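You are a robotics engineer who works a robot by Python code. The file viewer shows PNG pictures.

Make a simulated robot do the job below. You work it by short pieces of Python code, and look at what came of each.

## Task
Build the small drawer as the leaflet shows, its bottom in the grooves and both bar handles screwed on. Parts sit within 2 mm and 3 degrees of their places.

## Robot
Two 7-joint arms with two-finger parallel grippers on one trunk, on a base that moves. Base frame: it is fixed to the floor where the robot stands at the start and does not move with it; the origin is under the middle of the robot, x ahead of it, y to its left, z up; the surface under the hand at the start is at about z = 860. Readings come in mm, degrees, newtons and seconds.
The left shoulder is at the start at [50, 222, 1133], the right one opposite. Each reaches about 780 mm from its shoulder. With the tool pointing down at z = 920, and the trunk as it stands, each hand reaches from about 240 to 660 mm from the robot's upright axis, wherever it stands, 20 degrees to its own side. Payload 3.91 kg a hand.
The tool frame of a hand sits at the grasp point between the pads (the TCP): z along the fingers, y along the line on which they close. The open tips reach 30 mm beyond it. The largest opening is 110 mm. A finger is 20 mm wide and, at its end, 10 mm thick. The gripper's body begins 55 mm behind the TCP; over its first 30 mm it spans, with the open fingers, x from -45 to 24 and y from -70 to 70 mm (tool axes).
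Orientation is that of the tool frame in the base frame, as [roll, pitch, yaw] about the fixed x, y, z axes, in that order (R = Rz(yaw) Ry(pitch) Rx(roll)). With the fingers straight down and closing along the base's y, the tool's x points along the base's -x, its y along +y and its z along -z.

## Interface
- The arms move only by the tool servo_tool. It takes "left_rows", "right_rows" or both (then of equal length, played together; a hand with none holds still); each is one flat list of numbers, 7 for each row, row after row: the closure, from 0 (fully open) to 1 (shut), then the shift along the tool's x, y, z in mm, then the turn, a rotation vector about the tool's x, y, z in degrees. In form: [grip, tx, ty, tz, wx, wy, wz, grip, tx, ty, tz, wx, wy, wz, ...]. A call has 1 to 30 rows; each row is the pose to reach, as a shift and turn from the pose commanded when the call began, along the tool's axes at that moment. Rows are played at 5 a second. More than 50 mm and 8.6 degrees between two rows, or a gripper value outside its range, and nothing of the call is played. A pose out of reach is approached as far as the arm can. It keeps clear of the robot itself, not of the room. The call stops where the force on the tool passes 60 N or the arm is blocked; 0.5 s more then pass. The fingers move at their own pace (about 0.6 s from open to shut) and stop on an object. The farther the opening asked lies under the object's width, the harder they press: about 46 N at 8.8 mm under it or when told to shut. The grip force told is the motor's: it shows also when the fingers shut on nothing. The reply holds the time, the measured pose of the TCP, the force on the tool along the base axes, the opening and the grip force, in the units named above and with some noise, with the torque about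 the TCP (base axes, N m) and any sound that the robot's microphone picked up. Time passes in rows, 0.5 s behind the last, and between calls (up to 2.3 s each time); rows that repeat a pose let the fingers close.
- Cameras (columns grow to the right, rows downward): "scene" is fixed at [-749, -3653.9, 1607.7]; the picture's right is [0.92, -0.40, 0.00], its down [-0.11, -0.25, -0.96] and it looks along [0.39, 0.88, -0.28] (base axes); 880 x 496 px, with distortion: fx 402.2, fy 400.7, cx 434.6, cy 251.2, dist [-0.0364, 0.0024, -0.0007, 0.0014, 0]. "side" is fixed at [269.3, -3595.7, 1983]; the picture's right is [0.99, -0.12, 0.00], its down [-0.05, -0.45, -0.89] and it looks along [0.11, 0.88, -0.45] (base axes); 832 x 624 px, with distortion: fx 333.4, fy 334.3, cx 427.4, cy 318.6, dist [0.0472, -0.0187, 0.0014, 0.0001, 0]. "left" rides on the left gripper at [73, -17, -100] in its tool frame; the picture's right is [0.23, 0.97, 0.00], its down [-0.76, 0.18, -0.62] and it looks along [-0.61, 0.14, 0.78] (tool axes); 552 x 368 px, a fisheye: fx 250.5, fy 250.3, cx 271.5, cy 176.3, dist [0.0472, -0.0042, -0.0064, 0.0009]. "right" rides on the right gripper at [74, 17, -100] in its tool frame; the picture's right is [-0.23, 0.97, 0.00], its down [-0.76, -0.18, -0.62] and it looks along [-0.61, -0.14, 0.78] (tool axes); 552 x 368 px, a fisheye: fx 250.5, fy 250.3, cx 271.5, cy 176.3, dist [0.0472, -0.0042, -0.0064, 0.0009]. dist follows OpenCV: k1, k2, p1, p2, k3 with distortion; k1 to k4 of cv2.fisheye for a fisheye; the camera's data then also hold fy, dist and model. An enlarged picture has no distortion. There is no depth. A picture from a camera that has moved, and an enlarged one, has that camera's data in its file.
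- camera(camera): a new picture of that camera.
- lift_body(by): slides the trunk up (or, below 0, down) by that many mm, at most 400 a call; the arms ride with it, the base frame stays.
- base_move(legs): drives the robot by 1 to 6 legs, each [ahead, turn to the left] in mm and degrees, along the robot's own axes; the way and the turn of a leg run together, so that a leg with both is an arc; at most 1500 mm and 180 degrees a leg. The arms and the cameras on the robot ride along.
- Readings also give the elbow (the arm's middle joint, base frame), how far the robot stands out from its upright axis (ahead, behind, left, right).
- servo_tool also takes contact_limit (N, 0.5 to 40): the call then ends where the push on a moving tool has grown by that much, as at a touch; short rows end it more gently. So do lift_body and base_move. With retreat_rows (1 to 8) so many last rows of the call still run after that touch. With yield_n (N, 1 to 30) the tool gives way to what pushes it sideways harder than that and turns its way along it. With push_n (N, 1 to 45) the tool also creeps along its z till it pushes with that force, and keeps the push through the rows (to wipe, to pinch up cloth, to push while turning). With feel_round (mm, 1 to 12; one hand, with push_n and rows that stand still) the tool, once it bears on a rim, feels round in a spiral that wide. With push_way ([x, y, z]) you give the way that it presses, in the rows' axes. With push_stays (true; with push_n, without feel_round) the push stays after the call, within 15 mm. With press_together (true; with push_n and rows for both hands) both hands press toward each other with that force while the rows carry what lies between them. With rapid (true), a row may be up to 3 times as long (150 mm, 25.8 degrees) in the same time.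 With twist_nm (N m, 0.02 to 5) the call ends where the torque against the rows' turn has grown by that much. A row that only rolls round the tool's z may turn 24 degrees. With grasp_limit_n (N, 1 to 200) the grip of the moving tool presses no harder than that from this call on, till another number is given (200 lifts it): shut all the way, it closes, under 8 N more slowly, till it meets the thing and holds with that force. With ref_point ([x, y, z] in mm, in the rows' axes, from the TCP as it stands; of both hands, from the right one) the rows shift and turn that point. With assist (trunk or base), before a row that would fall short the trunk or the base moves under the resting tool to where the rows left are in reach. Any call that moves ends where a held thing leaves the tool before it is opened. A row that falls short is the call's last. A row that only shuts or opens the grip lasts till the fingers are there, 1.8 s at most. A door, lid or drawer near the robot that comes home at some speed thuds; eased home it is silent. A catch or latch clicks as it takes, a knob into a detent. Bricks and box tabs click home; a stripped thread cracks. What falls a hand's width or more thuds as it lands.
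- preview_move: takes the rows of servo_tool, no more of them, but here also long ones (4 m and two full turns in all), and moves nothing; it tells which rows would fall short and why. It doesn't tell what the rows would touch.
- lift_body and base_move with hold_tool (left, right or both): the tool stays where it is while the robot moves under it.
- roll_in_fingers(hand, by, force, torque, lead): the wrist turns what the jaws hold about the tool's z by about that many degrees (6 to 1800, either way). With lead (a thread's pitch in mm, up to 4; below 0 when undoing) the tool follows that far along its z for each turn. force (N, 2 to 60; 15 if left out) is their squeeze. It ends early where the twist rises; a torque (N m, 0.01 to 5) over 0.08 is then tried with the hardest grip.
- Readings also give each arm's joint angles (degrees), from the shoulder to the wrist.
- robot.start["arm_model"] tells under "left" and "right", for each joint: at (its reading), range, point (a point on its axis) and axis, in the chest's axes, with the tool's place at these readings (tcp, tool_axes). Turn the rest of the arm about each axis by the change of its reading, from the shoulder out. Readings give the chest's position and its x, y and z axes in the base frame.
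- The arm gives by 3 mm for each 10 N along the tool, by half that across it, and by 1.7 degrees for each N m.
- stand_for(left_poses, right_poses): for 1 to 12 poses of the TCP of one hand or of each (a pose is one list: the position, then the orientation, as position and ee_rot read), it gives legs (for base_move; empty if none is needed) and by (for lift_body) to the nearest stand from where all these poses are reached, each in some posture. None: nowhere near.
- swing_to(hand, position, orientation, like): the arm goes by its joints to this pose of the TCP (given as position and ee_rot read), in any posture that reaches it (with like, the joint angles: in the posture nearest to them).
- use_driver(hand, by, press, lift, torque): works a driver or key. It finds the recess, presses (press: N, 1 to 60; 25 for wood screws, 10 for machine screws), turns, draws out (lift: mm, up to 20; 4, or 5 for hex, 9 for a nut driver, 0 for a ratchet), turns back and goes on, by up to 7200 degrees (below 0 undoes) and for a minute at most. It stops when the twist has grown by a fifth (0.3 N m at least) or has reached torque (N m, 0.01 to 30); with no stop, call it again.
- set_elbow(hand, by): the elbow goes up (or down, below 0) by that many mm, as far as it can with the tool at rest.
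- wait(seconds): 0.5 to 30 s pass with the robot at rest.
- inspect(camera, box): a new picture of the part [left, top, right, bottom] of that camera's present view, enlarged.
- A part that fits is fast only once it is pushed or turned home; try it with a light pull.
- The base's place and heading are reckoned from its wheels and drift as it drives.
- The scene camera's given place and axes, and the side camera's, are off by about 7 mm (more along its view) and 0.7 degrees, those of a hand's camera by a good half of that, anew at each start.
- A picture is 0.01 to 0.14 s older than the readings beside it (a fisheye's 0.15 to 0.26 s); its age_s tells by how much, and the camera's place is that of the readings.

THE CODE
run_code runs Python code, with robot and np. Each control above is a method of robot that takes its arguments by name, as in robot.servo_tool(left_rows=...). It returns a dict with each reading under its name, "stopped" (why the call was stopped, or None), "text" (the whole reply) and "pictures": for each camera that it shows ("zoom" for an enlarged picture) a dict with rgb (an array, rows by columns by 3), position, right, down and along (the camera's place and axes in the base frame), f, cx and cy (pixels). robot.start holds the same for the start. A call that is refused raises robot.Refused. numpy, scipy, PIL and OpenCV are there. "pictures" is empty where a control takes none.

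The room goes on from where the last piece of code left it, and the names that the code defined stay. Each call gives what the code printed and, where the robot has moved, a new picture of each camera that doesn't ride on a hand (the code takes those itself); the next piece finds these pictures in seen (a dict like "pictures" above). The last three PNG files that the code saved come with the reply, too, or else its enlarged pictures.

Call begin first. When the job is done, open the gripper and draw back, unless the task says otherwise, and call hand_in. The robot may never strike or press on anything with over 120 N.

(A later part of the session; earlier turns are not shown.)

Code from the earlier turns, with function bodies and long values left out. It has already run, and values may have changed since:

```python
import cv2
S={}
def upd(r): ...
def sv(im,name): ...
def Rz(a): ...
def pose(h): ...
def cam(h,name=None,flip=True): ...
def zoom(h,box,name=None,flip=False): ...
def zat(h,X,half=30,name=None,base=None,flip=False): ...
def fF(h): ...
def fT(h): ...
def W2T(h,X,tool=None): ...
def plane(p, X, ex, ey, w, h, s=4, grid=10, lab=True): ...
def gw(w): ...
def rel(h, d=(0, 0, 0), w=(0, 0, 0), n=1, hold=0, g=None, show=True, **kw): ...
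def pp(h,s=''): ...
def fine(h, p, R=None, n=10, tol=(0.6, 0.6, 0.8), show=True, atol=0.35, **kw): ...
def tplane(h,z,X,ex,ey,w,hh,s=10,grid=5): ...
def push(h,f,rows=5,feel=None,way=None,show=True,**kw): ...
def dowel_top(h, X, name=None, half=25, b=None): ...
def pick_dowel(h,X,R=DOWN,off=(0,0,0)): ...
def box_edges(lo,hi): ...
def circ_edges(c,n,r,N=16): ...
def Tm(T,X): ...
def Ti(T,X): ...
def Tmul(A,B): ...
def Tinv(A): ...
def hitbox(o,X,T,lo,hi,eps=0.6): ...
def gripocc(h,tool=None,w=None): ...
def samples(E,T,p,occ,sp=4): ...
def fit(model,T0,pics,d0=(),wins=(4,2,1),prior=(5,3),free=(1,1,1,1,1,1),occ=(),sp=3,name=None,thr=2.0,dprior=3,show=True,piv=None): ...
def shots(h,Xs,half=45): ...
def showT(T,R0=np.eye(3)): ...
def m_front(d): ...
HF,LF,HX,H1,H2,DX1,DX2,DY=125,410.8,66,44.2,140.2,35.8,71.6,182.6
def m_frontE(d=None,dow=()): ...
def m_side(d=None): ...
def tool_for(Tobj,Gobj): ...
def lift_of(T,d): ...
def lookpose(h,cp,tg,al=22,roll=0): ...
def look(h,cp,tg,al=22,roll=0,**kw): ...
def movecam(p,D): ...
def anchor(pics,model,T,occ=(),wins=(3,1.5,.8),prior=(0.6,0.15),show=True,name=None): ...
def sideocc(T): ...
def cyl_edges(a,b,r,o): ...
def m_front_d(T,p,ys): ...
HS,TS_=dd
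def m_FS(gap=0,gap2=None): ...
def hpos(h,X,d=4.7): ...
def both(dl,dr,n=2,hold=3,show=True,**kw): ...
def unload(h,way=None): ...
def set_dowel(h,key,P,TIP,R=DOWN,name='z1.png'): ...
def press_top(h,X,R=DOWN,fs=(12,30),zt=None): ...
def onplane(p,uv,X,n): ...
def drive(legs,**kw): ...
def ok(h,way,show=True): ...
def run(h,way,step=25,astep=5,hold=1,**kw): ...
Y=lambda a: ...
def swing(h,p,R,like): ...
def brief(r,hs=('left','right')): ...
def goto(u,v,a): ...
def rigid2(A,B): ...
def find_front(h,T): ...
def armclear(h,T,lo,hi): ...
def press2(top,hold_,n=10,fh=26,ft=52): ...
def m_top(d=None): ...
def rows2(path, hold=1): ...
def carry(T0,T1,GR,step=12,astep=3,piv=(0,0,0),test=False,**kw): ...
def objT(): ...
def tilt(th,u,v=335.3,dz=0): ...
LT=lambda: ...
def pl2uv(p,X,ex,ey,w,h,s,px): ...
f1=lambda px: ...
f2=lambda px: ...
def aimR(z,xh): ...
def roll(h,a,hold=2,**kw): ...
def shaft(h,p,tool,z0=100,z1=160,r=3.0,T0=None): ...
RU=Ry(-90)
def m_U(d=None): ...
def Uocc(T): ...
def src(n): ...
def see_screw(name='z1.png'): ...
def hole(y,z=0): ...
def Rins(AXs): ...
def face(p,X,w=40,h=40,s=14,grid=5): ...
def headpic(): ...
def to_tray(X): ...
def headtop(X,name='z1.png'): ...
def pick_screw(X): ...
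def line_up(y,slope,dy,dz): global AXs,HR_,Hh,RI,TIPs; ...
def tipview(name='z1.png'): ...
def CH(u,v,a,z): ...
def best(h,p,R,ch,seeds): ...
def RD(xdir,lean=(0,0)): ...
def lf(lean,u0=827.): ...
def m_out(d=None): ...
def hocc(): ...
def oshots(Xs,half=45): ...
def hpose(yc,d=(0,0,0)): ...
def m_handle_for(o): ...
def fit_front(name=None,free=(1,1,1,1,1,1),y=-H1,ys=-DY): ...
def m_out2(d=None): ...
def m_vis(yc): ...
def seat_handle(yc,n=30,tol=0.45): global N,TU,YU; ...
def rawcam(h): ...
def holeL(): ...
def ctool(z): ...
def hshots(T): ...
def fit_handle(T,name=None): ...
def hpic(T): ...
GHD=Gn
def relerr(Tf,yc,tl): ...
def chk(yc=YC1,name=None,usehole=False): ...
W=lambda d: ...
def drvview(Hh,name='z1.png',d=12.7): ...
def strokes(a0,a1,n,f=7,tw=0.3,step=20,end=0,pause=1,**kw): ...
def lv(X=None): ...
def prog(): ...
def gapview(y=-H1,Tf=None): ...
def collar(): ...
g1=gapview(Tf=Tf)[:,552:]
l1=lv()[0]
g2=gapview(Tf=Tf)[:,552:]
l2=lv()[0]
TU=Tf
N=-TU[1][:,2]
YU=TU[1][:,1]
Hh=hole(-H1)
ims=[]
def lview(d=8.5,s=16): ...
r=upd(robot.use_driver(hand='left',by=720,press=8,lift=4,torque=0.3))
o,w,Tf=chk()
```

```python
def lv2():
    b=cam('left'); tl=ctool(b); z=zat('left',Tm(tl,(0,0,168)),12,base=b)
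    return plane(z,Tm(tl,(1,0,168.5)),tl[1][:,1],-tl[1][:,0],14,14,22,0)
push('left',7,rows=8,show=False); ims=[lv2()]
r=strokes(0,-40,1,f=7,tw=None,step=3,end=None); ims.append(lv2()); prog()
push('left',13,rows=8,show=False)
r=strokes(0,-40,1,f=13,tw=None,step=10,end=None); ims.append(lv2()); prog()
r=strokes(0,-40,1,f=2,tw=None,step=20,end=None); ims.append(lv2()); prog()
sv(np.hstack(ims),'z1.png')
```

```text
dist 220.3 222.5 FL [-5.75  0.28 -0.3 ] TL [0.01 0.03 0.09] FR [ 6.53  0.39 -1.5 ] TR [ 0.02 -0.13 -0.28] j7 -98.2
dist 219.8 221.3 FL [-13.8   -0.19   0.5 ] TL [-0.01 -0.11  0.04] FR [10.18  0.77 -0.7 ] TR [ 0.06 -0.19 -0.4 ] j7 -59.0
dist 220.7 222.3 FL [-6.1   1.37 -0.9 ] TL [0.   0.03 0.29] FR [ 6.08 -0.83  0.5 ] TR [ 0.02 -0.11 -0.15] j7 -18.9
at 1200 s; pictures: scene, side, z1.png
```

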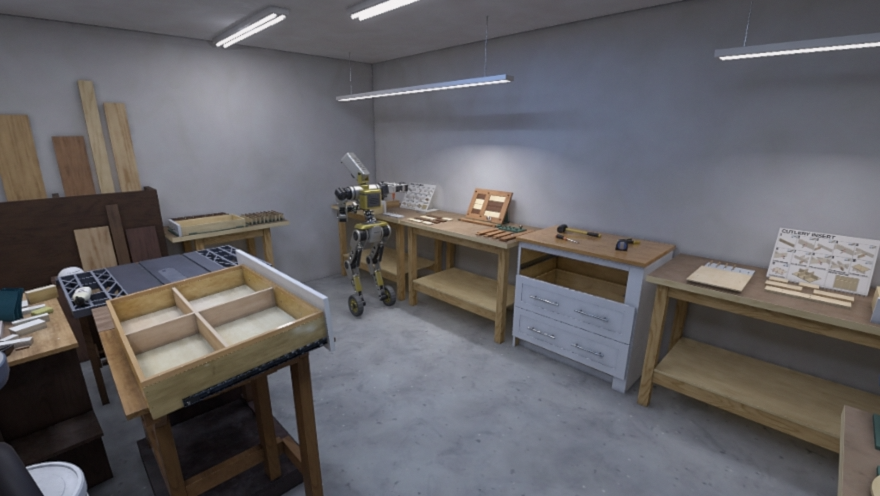

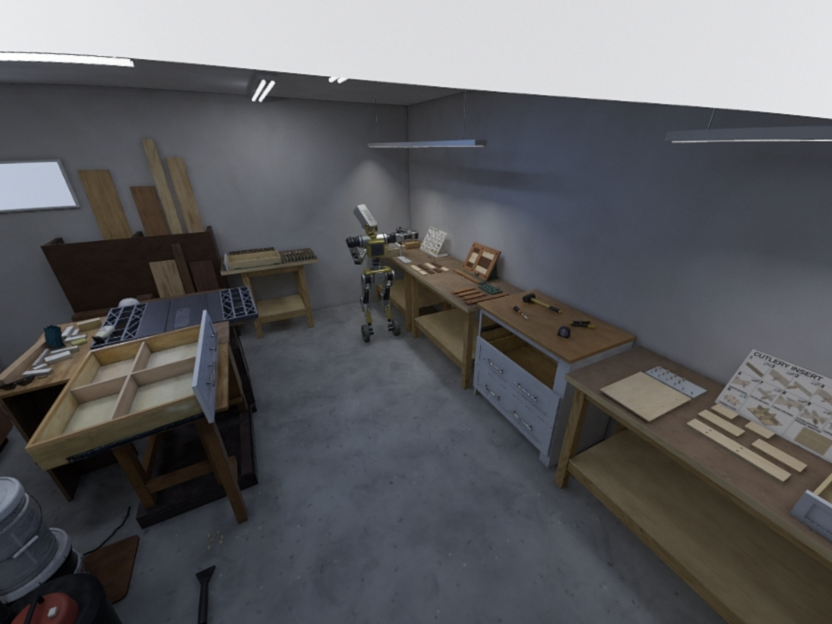

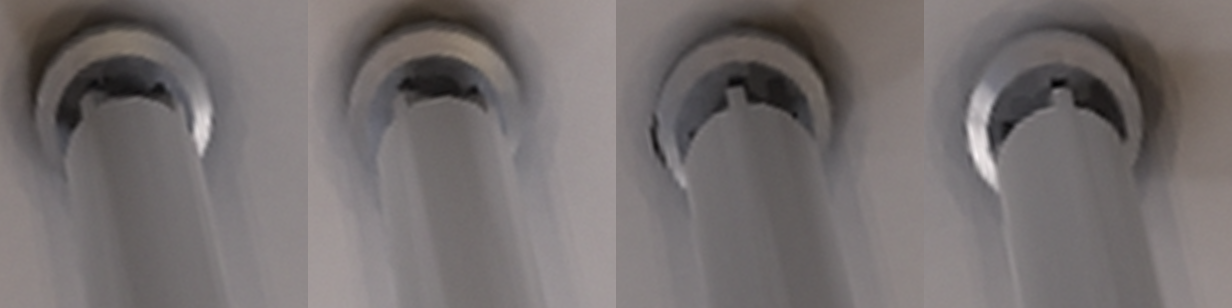

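```python
o,w,Tf=chk()
r=both(-N*5,-N*5); o,w,Tf=chk()
push('left',12,rows=8,show=False); o,w,Tf=chk(); ims=[lv2()]; prog()
r=strokes(0,-40,1,f=12,tw=None,step=10,end=None); ims.append(lv2()); prog(); o,w,Tf=chk()
sv(np.hstack(ims),'z1.png'); sv(gapview(Tf=Tf),'z2.png')
```

```text
near (gap,v,z) [ 3.69  0.75 -0.11] far [2.37 0.76 0.08] turn [-0.11 -0.14 -0.79]
None L [301.8 302.8 925.5] [-4.9  1.1 -1.8] R [524.8 254.1 952.1] [ 6.9 -0.3 -0.4]
near (gap,v,z) [0.7  0.28 0.15] far [0.62 0.28 0.42] turn [-0.17 -0.25 -0.05]
near (gap,v,z) [2.56 0.82 0.02] far [1.08 0.83 0.16] turn [-0.08 -0.62 -0.88]
dist 219.7 221.6 FL [-11.42   2.24  -0.8 ] TL [0.   0.01 0.16] FR [11.15 -1.82  0.3 ] TR [-0.02 -0.29 -0.43] j7 -18.7
dist 219.6 221.7 FL [-12.81   2.22  -1.9 ] TL [0.04 0.1  0.24] FR [11.51 -1.42 -0.4 ] TR [-0.   -0.27 -0.5 ] j7 21.4
near (gap,v,z) [ 2.94  0.96 -0.  ] far [1.42 0.98 0.19] turn [-0.12 -0.59 -0.9 ]
at 1204 s; pictures: scene, side, z1.png, z2.png
```

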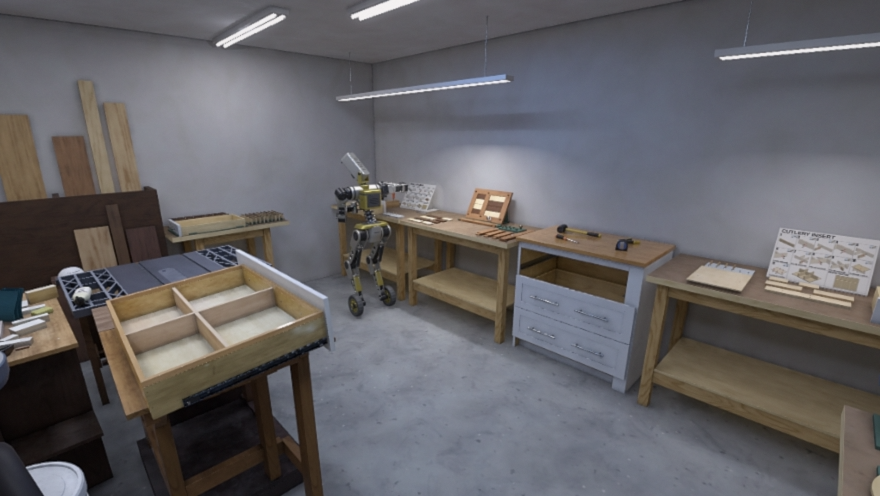

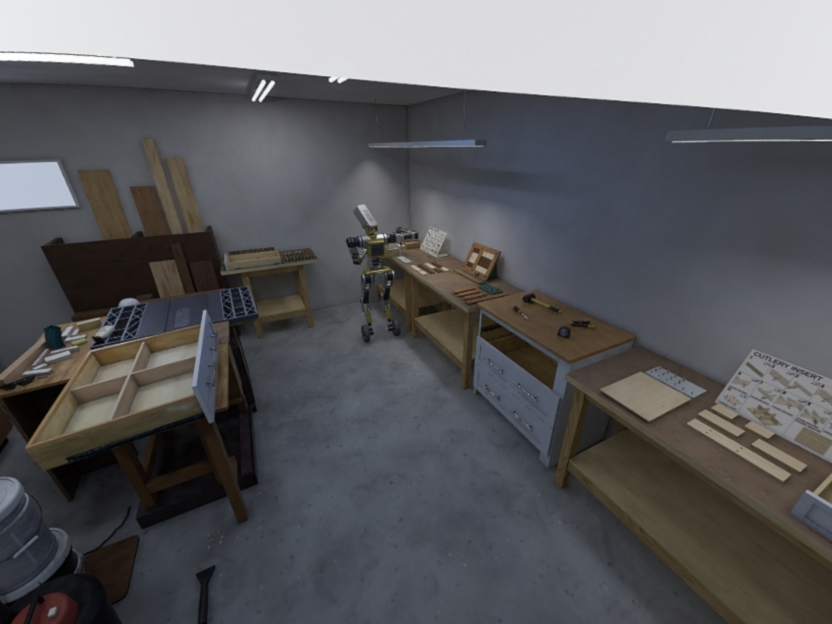

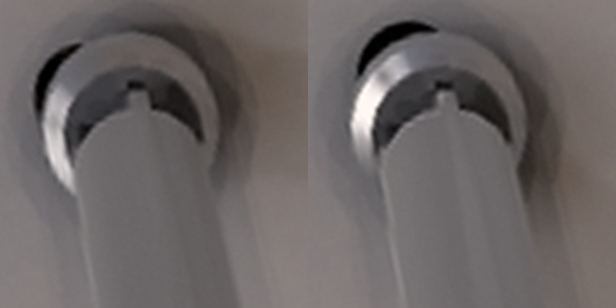

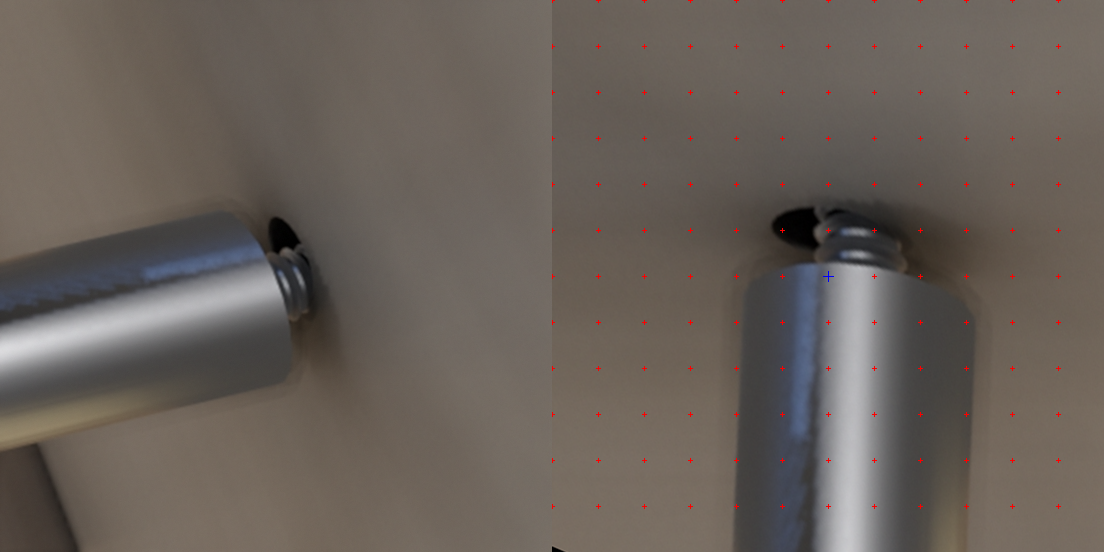

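```python
r=both(N*4,N*4); push('left',12,rows=8,show=False); o,w,Tf=chk(); prog()
ims=[collar()]
for i in range(2):
    r=strokes(100,-60,1,f=12,step=22); prog(); ims.append(collar())
    if r['stopped']: brief(r); break
o,w,Tf=chk(); sv(np.hstack(ims+[gapview(Tf=Tf)[:,552:]]),'z1.png')
```

```text
None L [308.3 303.9 924.7] [-12.    1.4  -1.5] R [529.6 255.8 953. ] [ 9.8 -0.7 -0.9]
near (gap,v,z) [5.05 0.82 0.03] far [3.31 0.84 0.22] turn [-0.11 -0.4  -1.04]
dist 221.3 220.9 FL [-12.11   1.53  -1.4 ] TL [-0.03  0.11  0.29] FR [11.14 -0.97 -1.5 ] TR [-0.05 -0.24 -0.39] j7 21.4
dist 221.2 221.3 FL [-13.91   0.38  -1.3 ] TL [0.   0.04 0.15] FR [ 9.86 -1.57 -0.6 ] TR [-0.04 -0.24 -0.4 ] j7 21.1
dist 219.1 220.1 FL [-12.24   1.16  -1.2 ] TL [-0.03  0.06  0.2 ] FR [10.09 -0.05 -0.1 ] TR [ 0.   -0.26 -0.38] j7 21.1
near (gap,v,z) [ 4.86  1.06 -0.15] far [3.1  1.07 0.1 ] turn [-0.15 -0.41 -1.05]
at 1215 s; pictures: scene, side, z1.png
```

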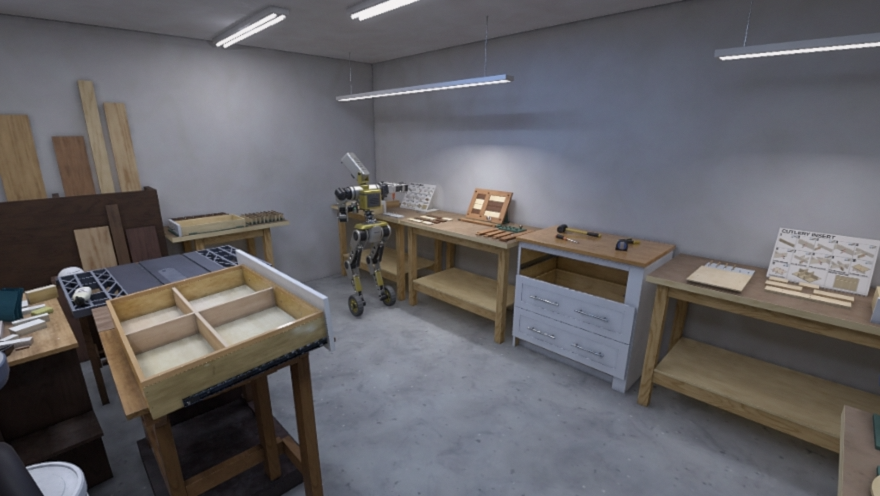

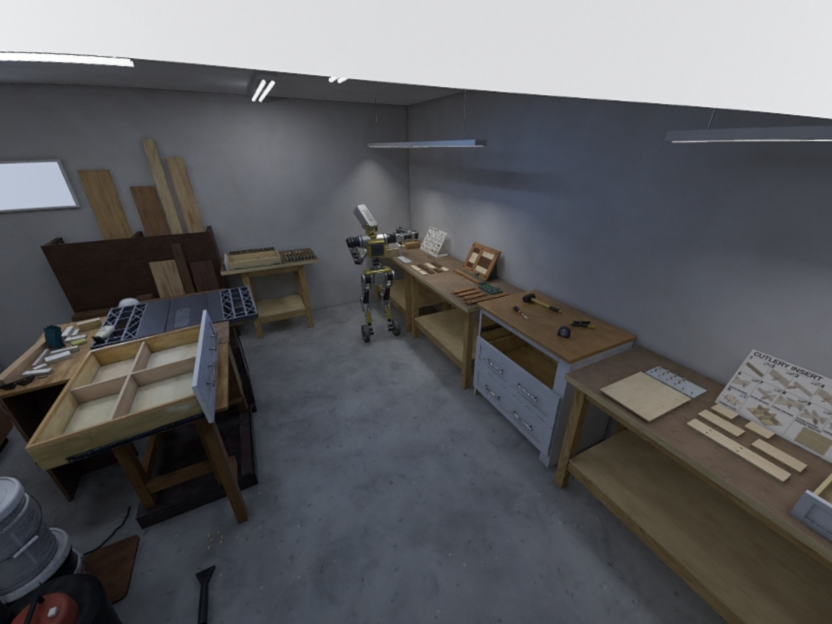

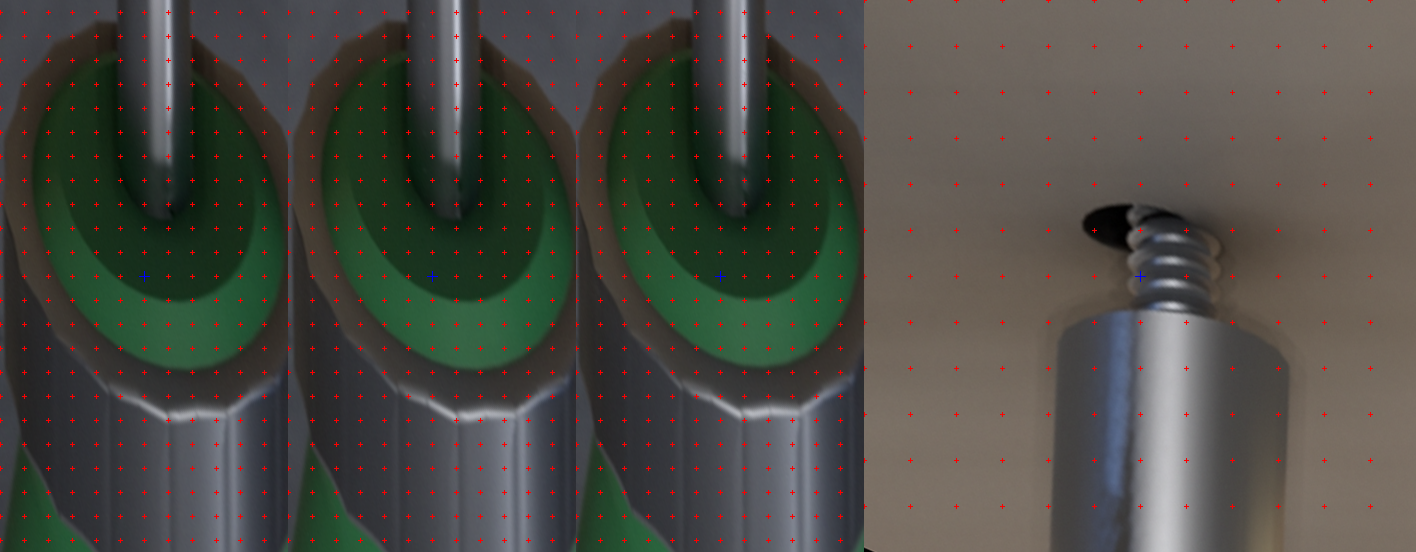

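```python
Xs=Tm(Tmul(ctool(cam('right')),GHD),(0,48,25)); 
print('tip in tool',W2T('left',Xs),Ti(ctool(cam('left')),Xs))
unload('left'); rel('left',-N*45,n=4,hold=1,show=False)
o,w,Tf=chk(); TU=Tf; N=-TU[1][:,2]; YU=TU[1][:,1]; showT(TU,RU)
DT=np.array([1.3,0.5,170.5])
def RO(a,sg=1,lv_=3.5,lz=2.5):
    z=N-sg*YU*np.tan(np.radians(lv_))-np.array([0,0,np.tan(np.radians(lz))])
    return aimR(z,-sg*YU)@Rz(a)
Hh=hole(-H2); R=RO(-15)
way=[(Hh-N*60-R@DT,R)]
if ok('left',way): run('left',way,hold=2)
way=[(Hh-N*40-R@DT,R)]
run('left',way,hold=2,contact_limit=3)
b=cam('left'); zl=zat('left',Hh-N*20,30,base=b); sv(np.hstack([b['rgb'],cv2.resize(zl['rgb'],(368,368))]),'z1.png'); zoom('side',[355,235,395,270],'z2.png')
```

```text
tip in tool [ -0.54   1.57 166.14] [ -2.2   -1.16 165.47]
near (gap,v,z) [0.18 0.63 0.31] far [0.45 0.63 0.36] turn [-0.03  0.15  0.16]
T [477.17 345.76 857.8 ] [-0.08 -0.08  0.24]
every row is in reach
t=1220 stop=None | l p=[249.4 216.7 929.4] z=[ 0.998 -0.054 -0.04 ] x=[-0.04 -0.97  0.26] F=[-0.1 -0.9 -0.9] T=[0.   0.06 0.01] w=26.4 g=46
[15.4, -1.3, -34.7, 97.6, 81.8, -58.7, 41.2]
t=1221 stop=None | l p=[266.1 217.9 930.9] z=[ 0.998 -0.055 -0.042] x=[-0.04 -0.96  0.27] F=[-0.4 -0.1 -0.7] T=[ 0.01  0.03 -0.01] w=26.4 g=46
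[16.4, -3.5, -36.0, 95.4, 80.4, -57.6, 41.9]
at 1221 s; pictures: scene, side, z1.png, z2.png
```

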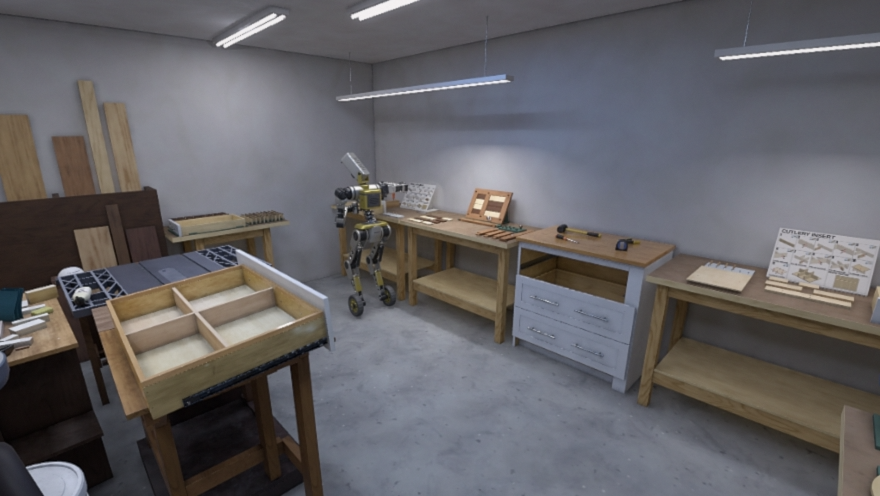

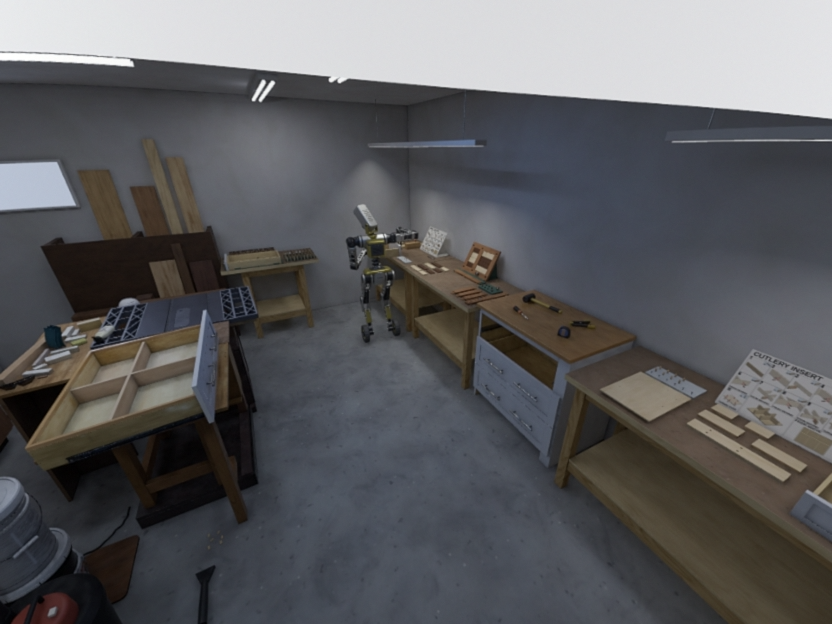

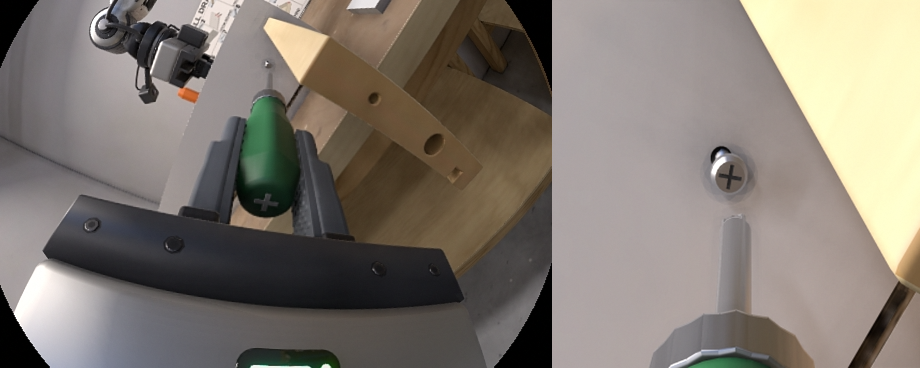

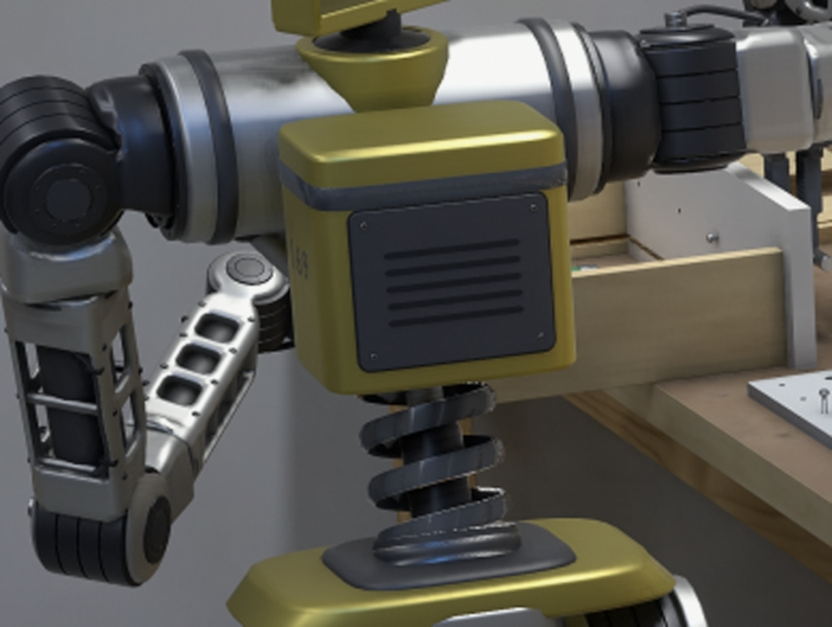

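```python
DT=np.array([0,0.5,167.])
r=rel('left',N*25,n=10,hold=2,contact_limit=2.5)
sv(np.hstack([lview(12.5,22),cv2.resize(cam('left')['rgb'],(792,528))]),'z1.png')
```

```text
t=1224 stop=None | l p=[292.6 218.1 932.4] z=[ 0.998 -0.055 -0.042] x=[-0.04 -0.96  0.27] F=[ 0.  -0.5 -1.2] T=[0.02 0.05 0.  ] w=26.4 g=46
at 1224 s; pictures: scene, side, z1.png
```

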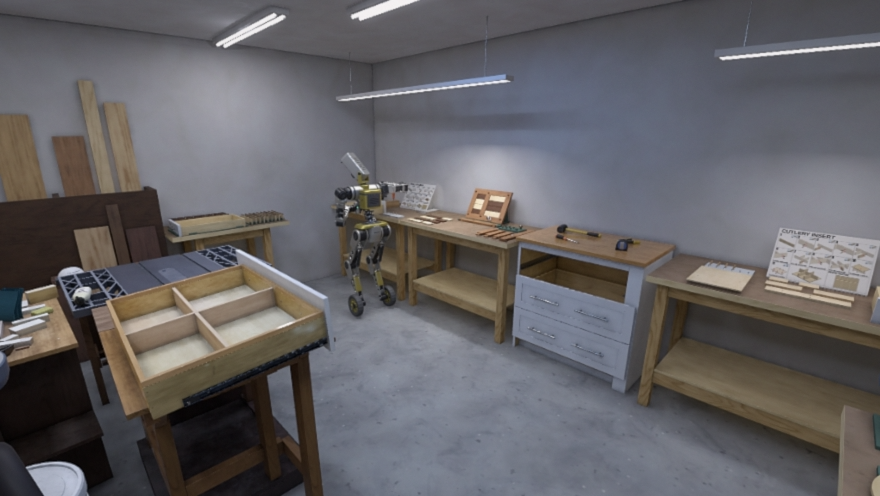

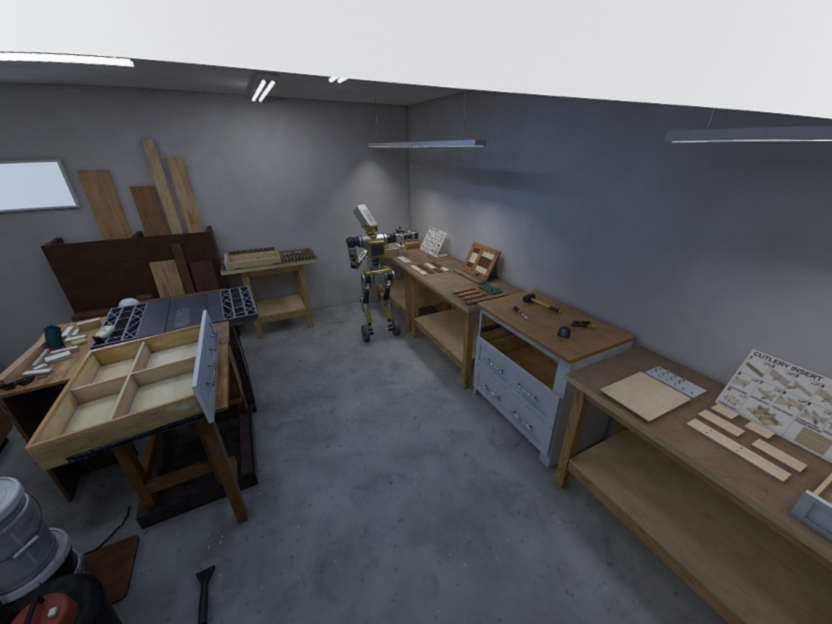

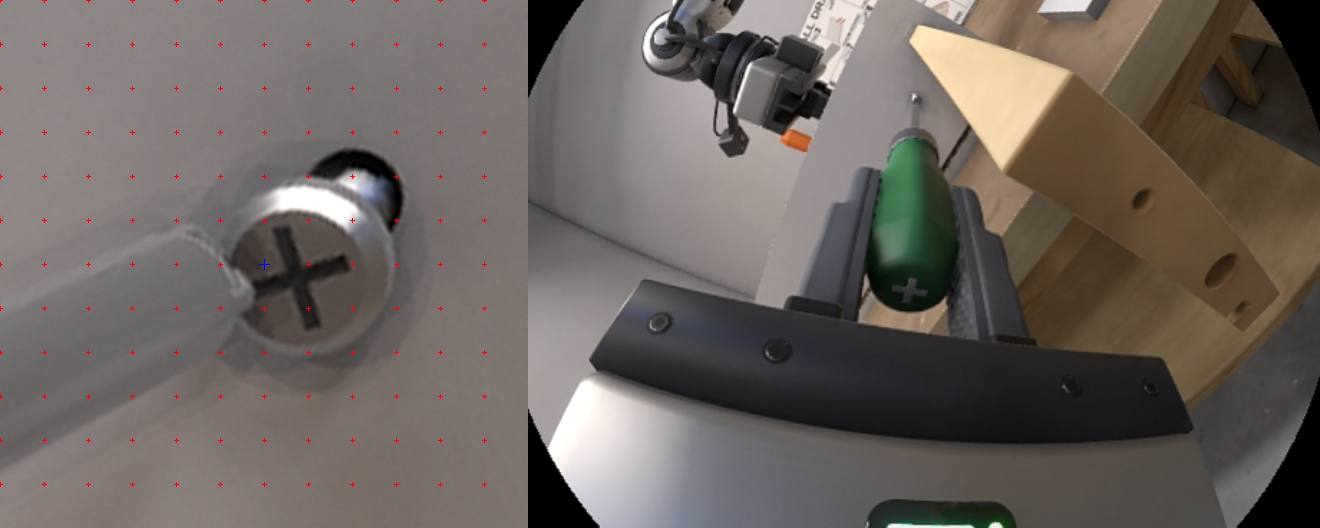

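```python
rel('left',W((2,-2.3,-0.9)),hold=3); ims=[lview(12.5,16)]
for f,n in ((3,8),(3,8),(5,10)):
    push('left',f,rows=n,way=N); ims.append(lview(9,16)); print(fF('right'),fT('right'))
o,w,Tf=chk(); sv(np.hstack(ims),'z1.png')
```

```text
t=1224 stop=None | l p=[295.7 216.2 932.5] z=[ 0.998 -0.055 -0.042] x=[-0.04 -0.96  0.27] F=[-0.7  0.1 -1.3] T=[-0.01  0.08 -0.01] w=26.4 g=46
t=1226 stop=None | l p=[301.8 215.2 932. ] z=[ 0.998 -0.056 -0.037] x=[-0.04 -0.96  0.27] F=[-2.9 -0.2 -0.2] T=[ 0.01 -0.06 -0.05] w=26.4 g=46
[ 2.39  0.73 -0.7 ] [-0.03 -0.08  0.04]
t=1228 stop=None | l p=[302.1 215.5 932.3] z=[ 0.998 -0.056 -0.039] x=[-0.04 -0.96  0.27] F=[-2.7 -0.8  0. ] T=[-0.01  0.03  0.06] w=26.4 g=46
[ 2.66 -0.01 -0.9 ] [-0.01 -0.12  0.06]
t=1230 stop=None | l p=[302.5 215.  931.6] z=[ 0.998 -0.054 -0.039] x=[-0.04 -0.96  0.27] F=[-4.8  0.8  0.8] T=[-0.   -0.03 -0.01] w=26.4 g=46
[ 5.09 -0.04  0.2 ] [-0.01 -0.11  0.15]
near (gap,v,z) [-0.23 -2.21  0.12] far [-0.08 -2.2  -0.65] turn [0.46 0.19 0.09]
at 1230 s; pictures: scene, side, z1.png
```

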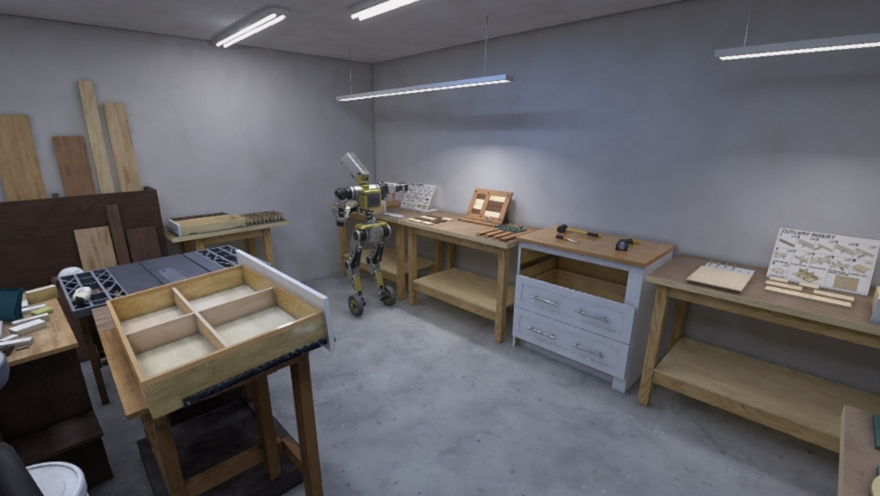

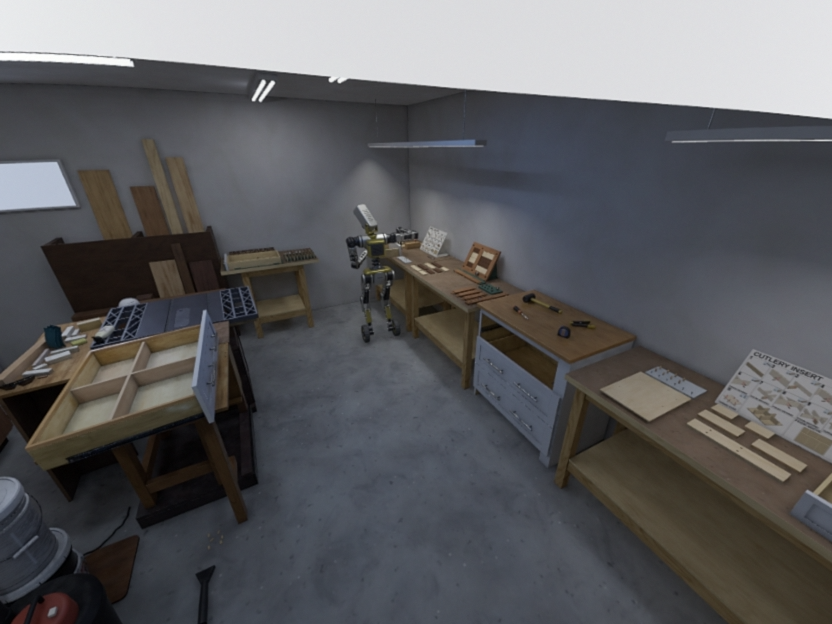

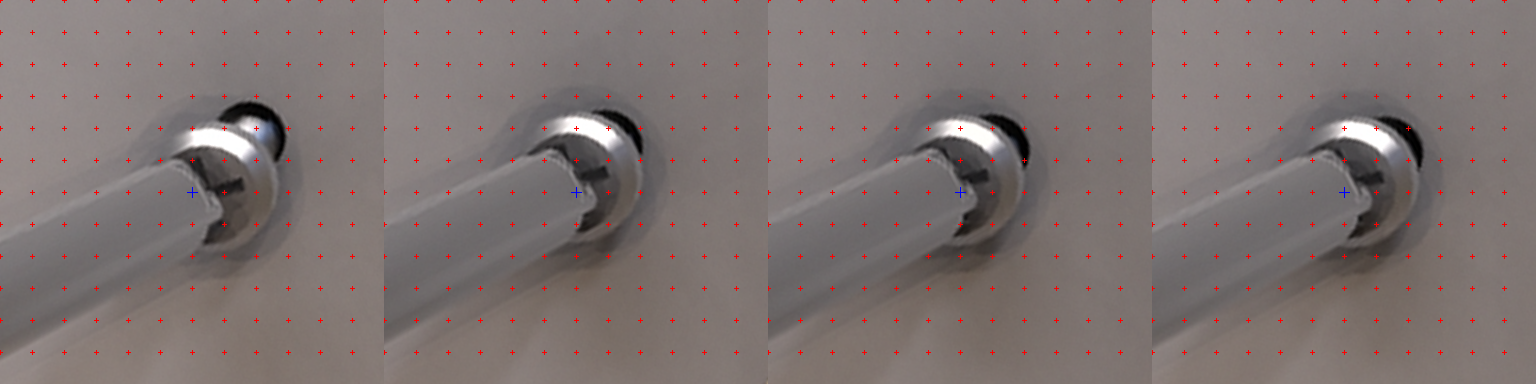

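```python
def st2(a,f=6,step=6,tw=0.15):
    r=strokes(0,a,1,f=f,tw=tw,step=step,end=None,push_way=[float(x) for x in pose('left')[1].T@N]); brief(r,('left',)); print('   right',fF('right'),fT('right')); return r
ims=[]
for a in (28,25):
    r=st2(a); ims.append(cv2.resize(cam('left')['rgb'],(552,368)))
    if r['stopped']: break
zoom('side',[355,235,395,270],'z2.png'); sv(np.hstack(ims),'z1.png')
z=zat('right',Tm(TU,(HS-30,-DY,230)),60,'z3.png',flip=True)
```

```text
t=1232 stop=None | l p=[302.8 215.  932.1] z=[ 0.998 -0.056 -0.039] x=[-0.06 -0.97 -0.22] F=[-6.4  0.4 -0.2] T=[-0.02 -0.14 -0.02] w=26.4 g=46
   right [ 5.9   0.41 -0.6 ] [ 0.02 -0.16  0.22]
t=1233 stop=None | l p=[301.8 216.6 932.8] z=[ 0.997 -0.06  -0.044] x=[-0.07 -0.79 -0.61] F=[-5.9  0.1  0.1] T=[-0.03 -0.08 -0.11] w=26.4 g=46
   right [ 4.52  1.02 -1.3 ] [-0.02 -0.15  0.26]
at 1233 s; pictures: scene, side, z2.png, z1.png, z3.png
```

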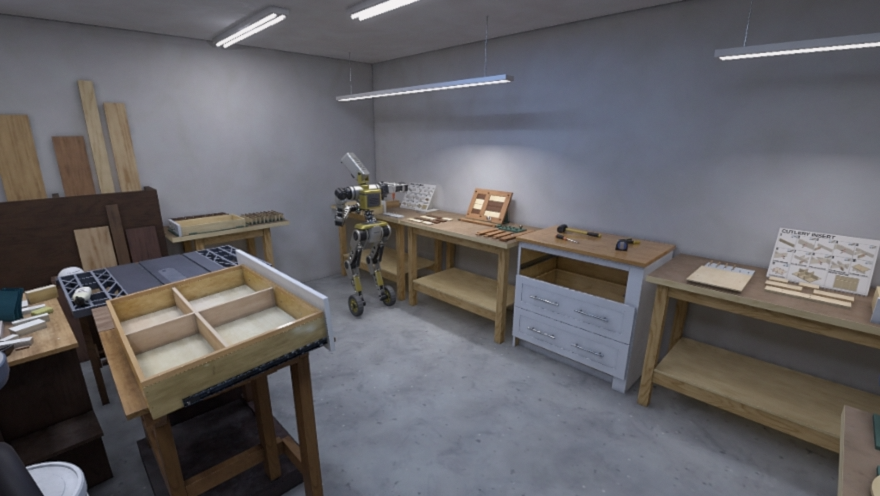

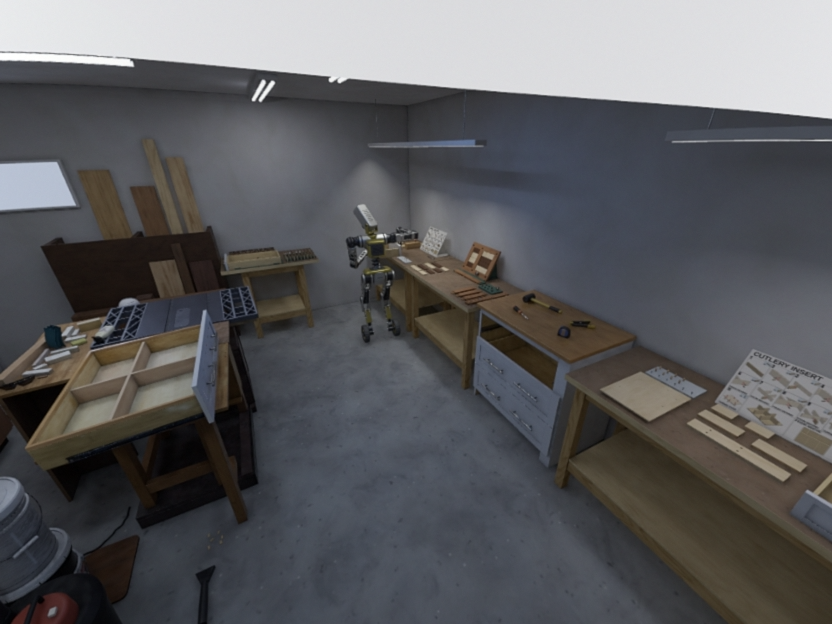

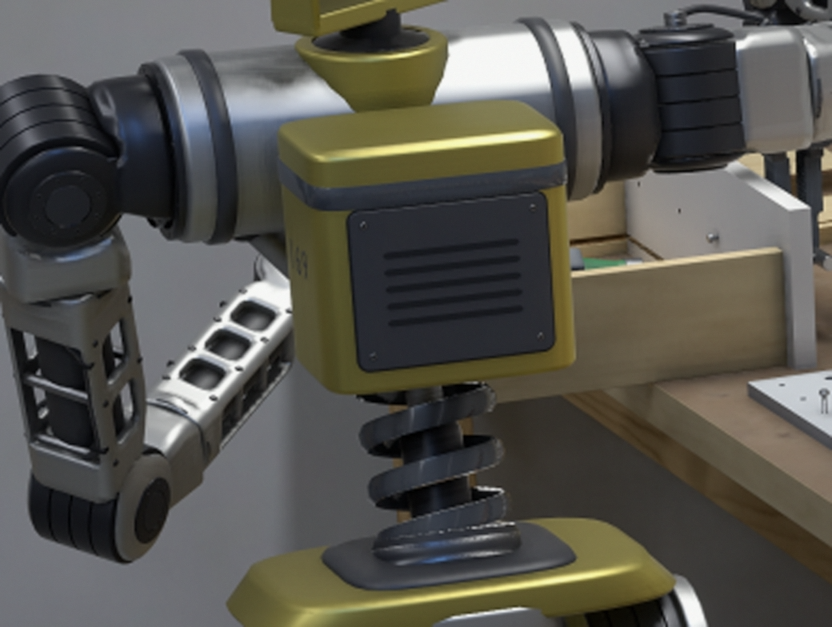

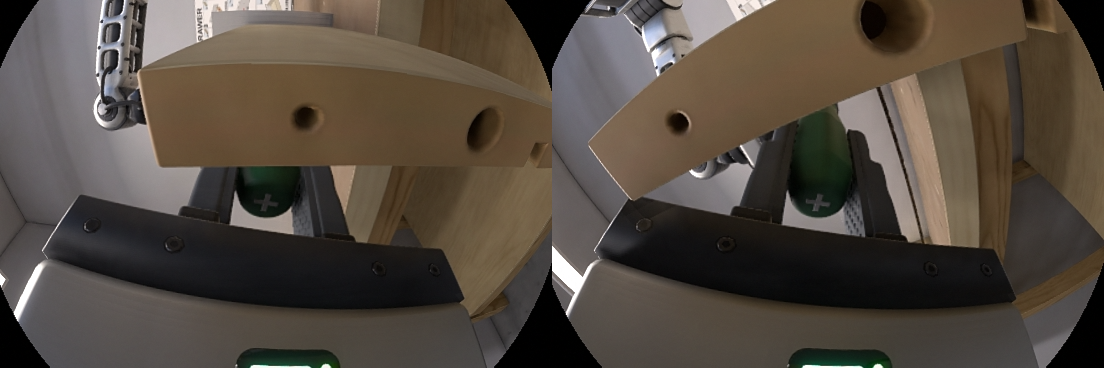

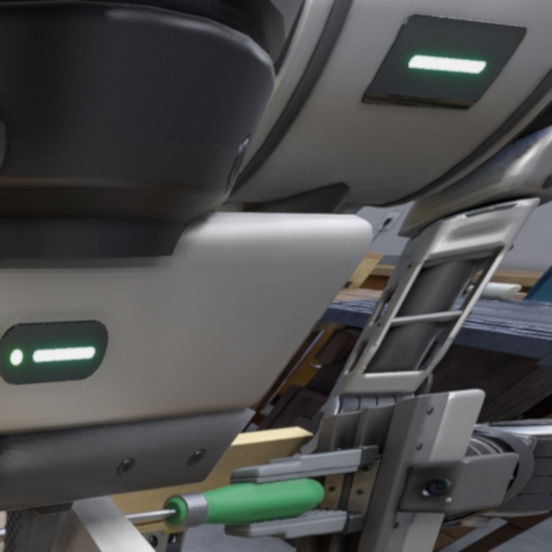

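```python
r=st2(-53,step=10); ims=[lview(9,22)]
r=st2(-6,step=6); ims.append(lview(9,22))
sv(np.hstack(ims),'z1.png')
```

```text
t=1235 stop=None | l p=[304.1 216.2 931.8] z=[ 0.997 -0.057 -0.042] x=[-0.04 -0.96  0.26] F=[-5.4  0.1 -0.5] T=[ 0.01 -0.01 -0.02] w=26.4 g=46
   right [ 5.82 -0.1  -0.9 ] [ 0.02 -0.15  0.26]
t=1236 stop=None | l p=[304.9 215.5 932. ] z=[ 0.997 -0.061 -0.039] x=[-0.04 -0.93  0.37] F=[-3.5 -0.1  0. ] T=[ 0.02 -0.01 -0.03] w=26.4 g=46
   right [ 4.35 -0.62 -0.4 ] [ 0.05 -0.12  0.13]
at 1236 s; pictures: scene, side, z1.png
```

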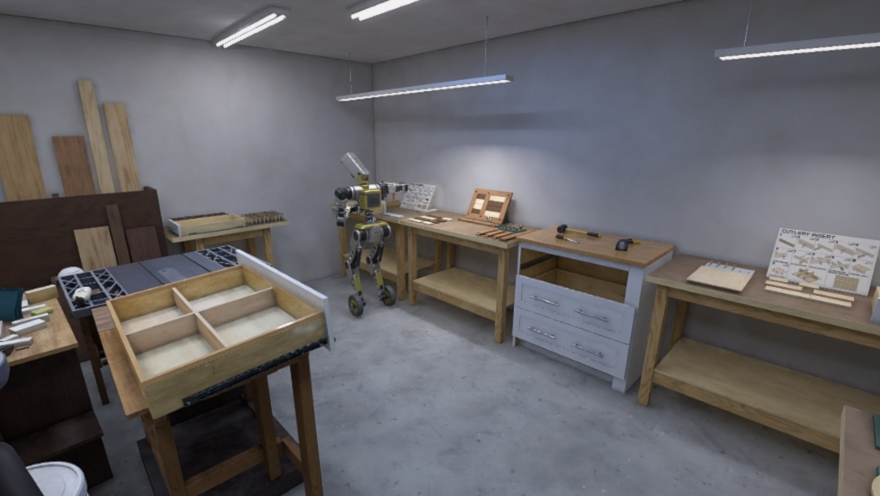

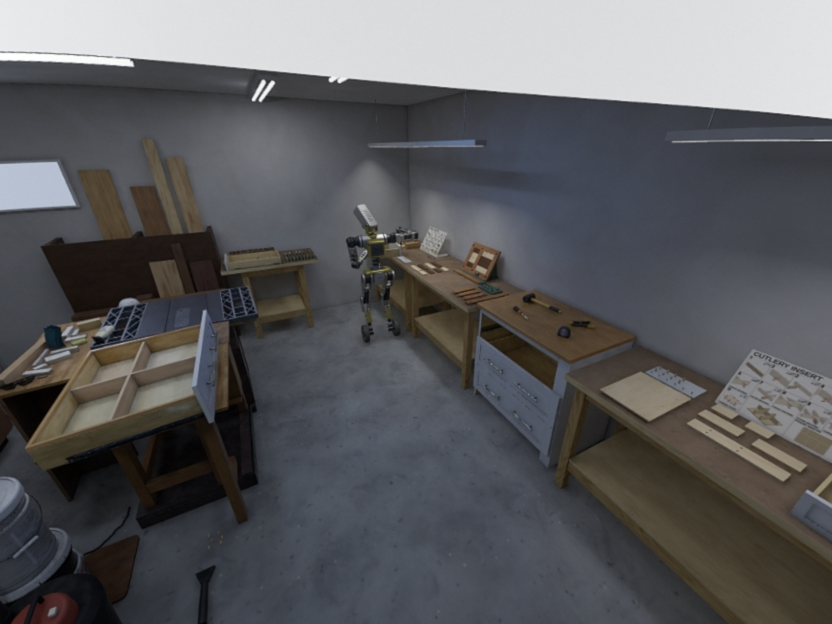

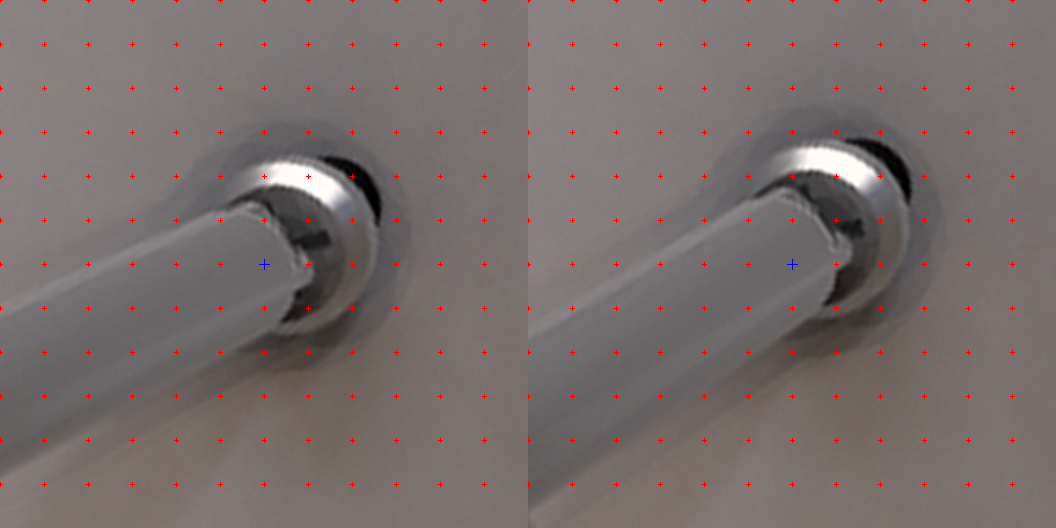

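```python
r=st2(50,step=10)
rel('left',-N*6,n=2,hold=2,show=False); roll('left',-18); rel('left',N*3,hold=1,show=False)
push('left',6,rows=10,way=N)
r=st2(-28,step=7); sv(lview(9,22),'z1.png')
```

```text
t=1237 stop=None | l p=[305.2 215.6 931.7] z=[ 0.998 -0.057 -0.037] x=[-0.07 -0.88 -0.47] F=[-5.3 -0.9 -0.3] T=[-0.01 -0.12 -0.12] w=26.4 g=46
   right [ 5.28  1.06 -1.6 ] [ 0.01 -0.14  0.23]
t=1242 stop=None | l p=[304.7 216.3 931.4] z=[ 0.998 -0.058 -0.038] x=[-0.06 -0.98 -0.18] F=[-7.4 -0.6  0.4] T=[-0.   -0.13 -0.07] w=26.4 g=46
t=1243 stop=None | l p=[304.2 217.5 930.6] z=[ 0.998 -0.056 -0.033] x=[-0.04 -0.95  0.3 ] F=[-5.7 -0.1  0. ] T=[ 0.   -0.09 -0.02] w=26.4 g=46
   right [ 5.5  -1.26 -0.6 ] [-0.05 -0.13  0.26]
at 1243 s; pictures: scene, side, z1.png
```

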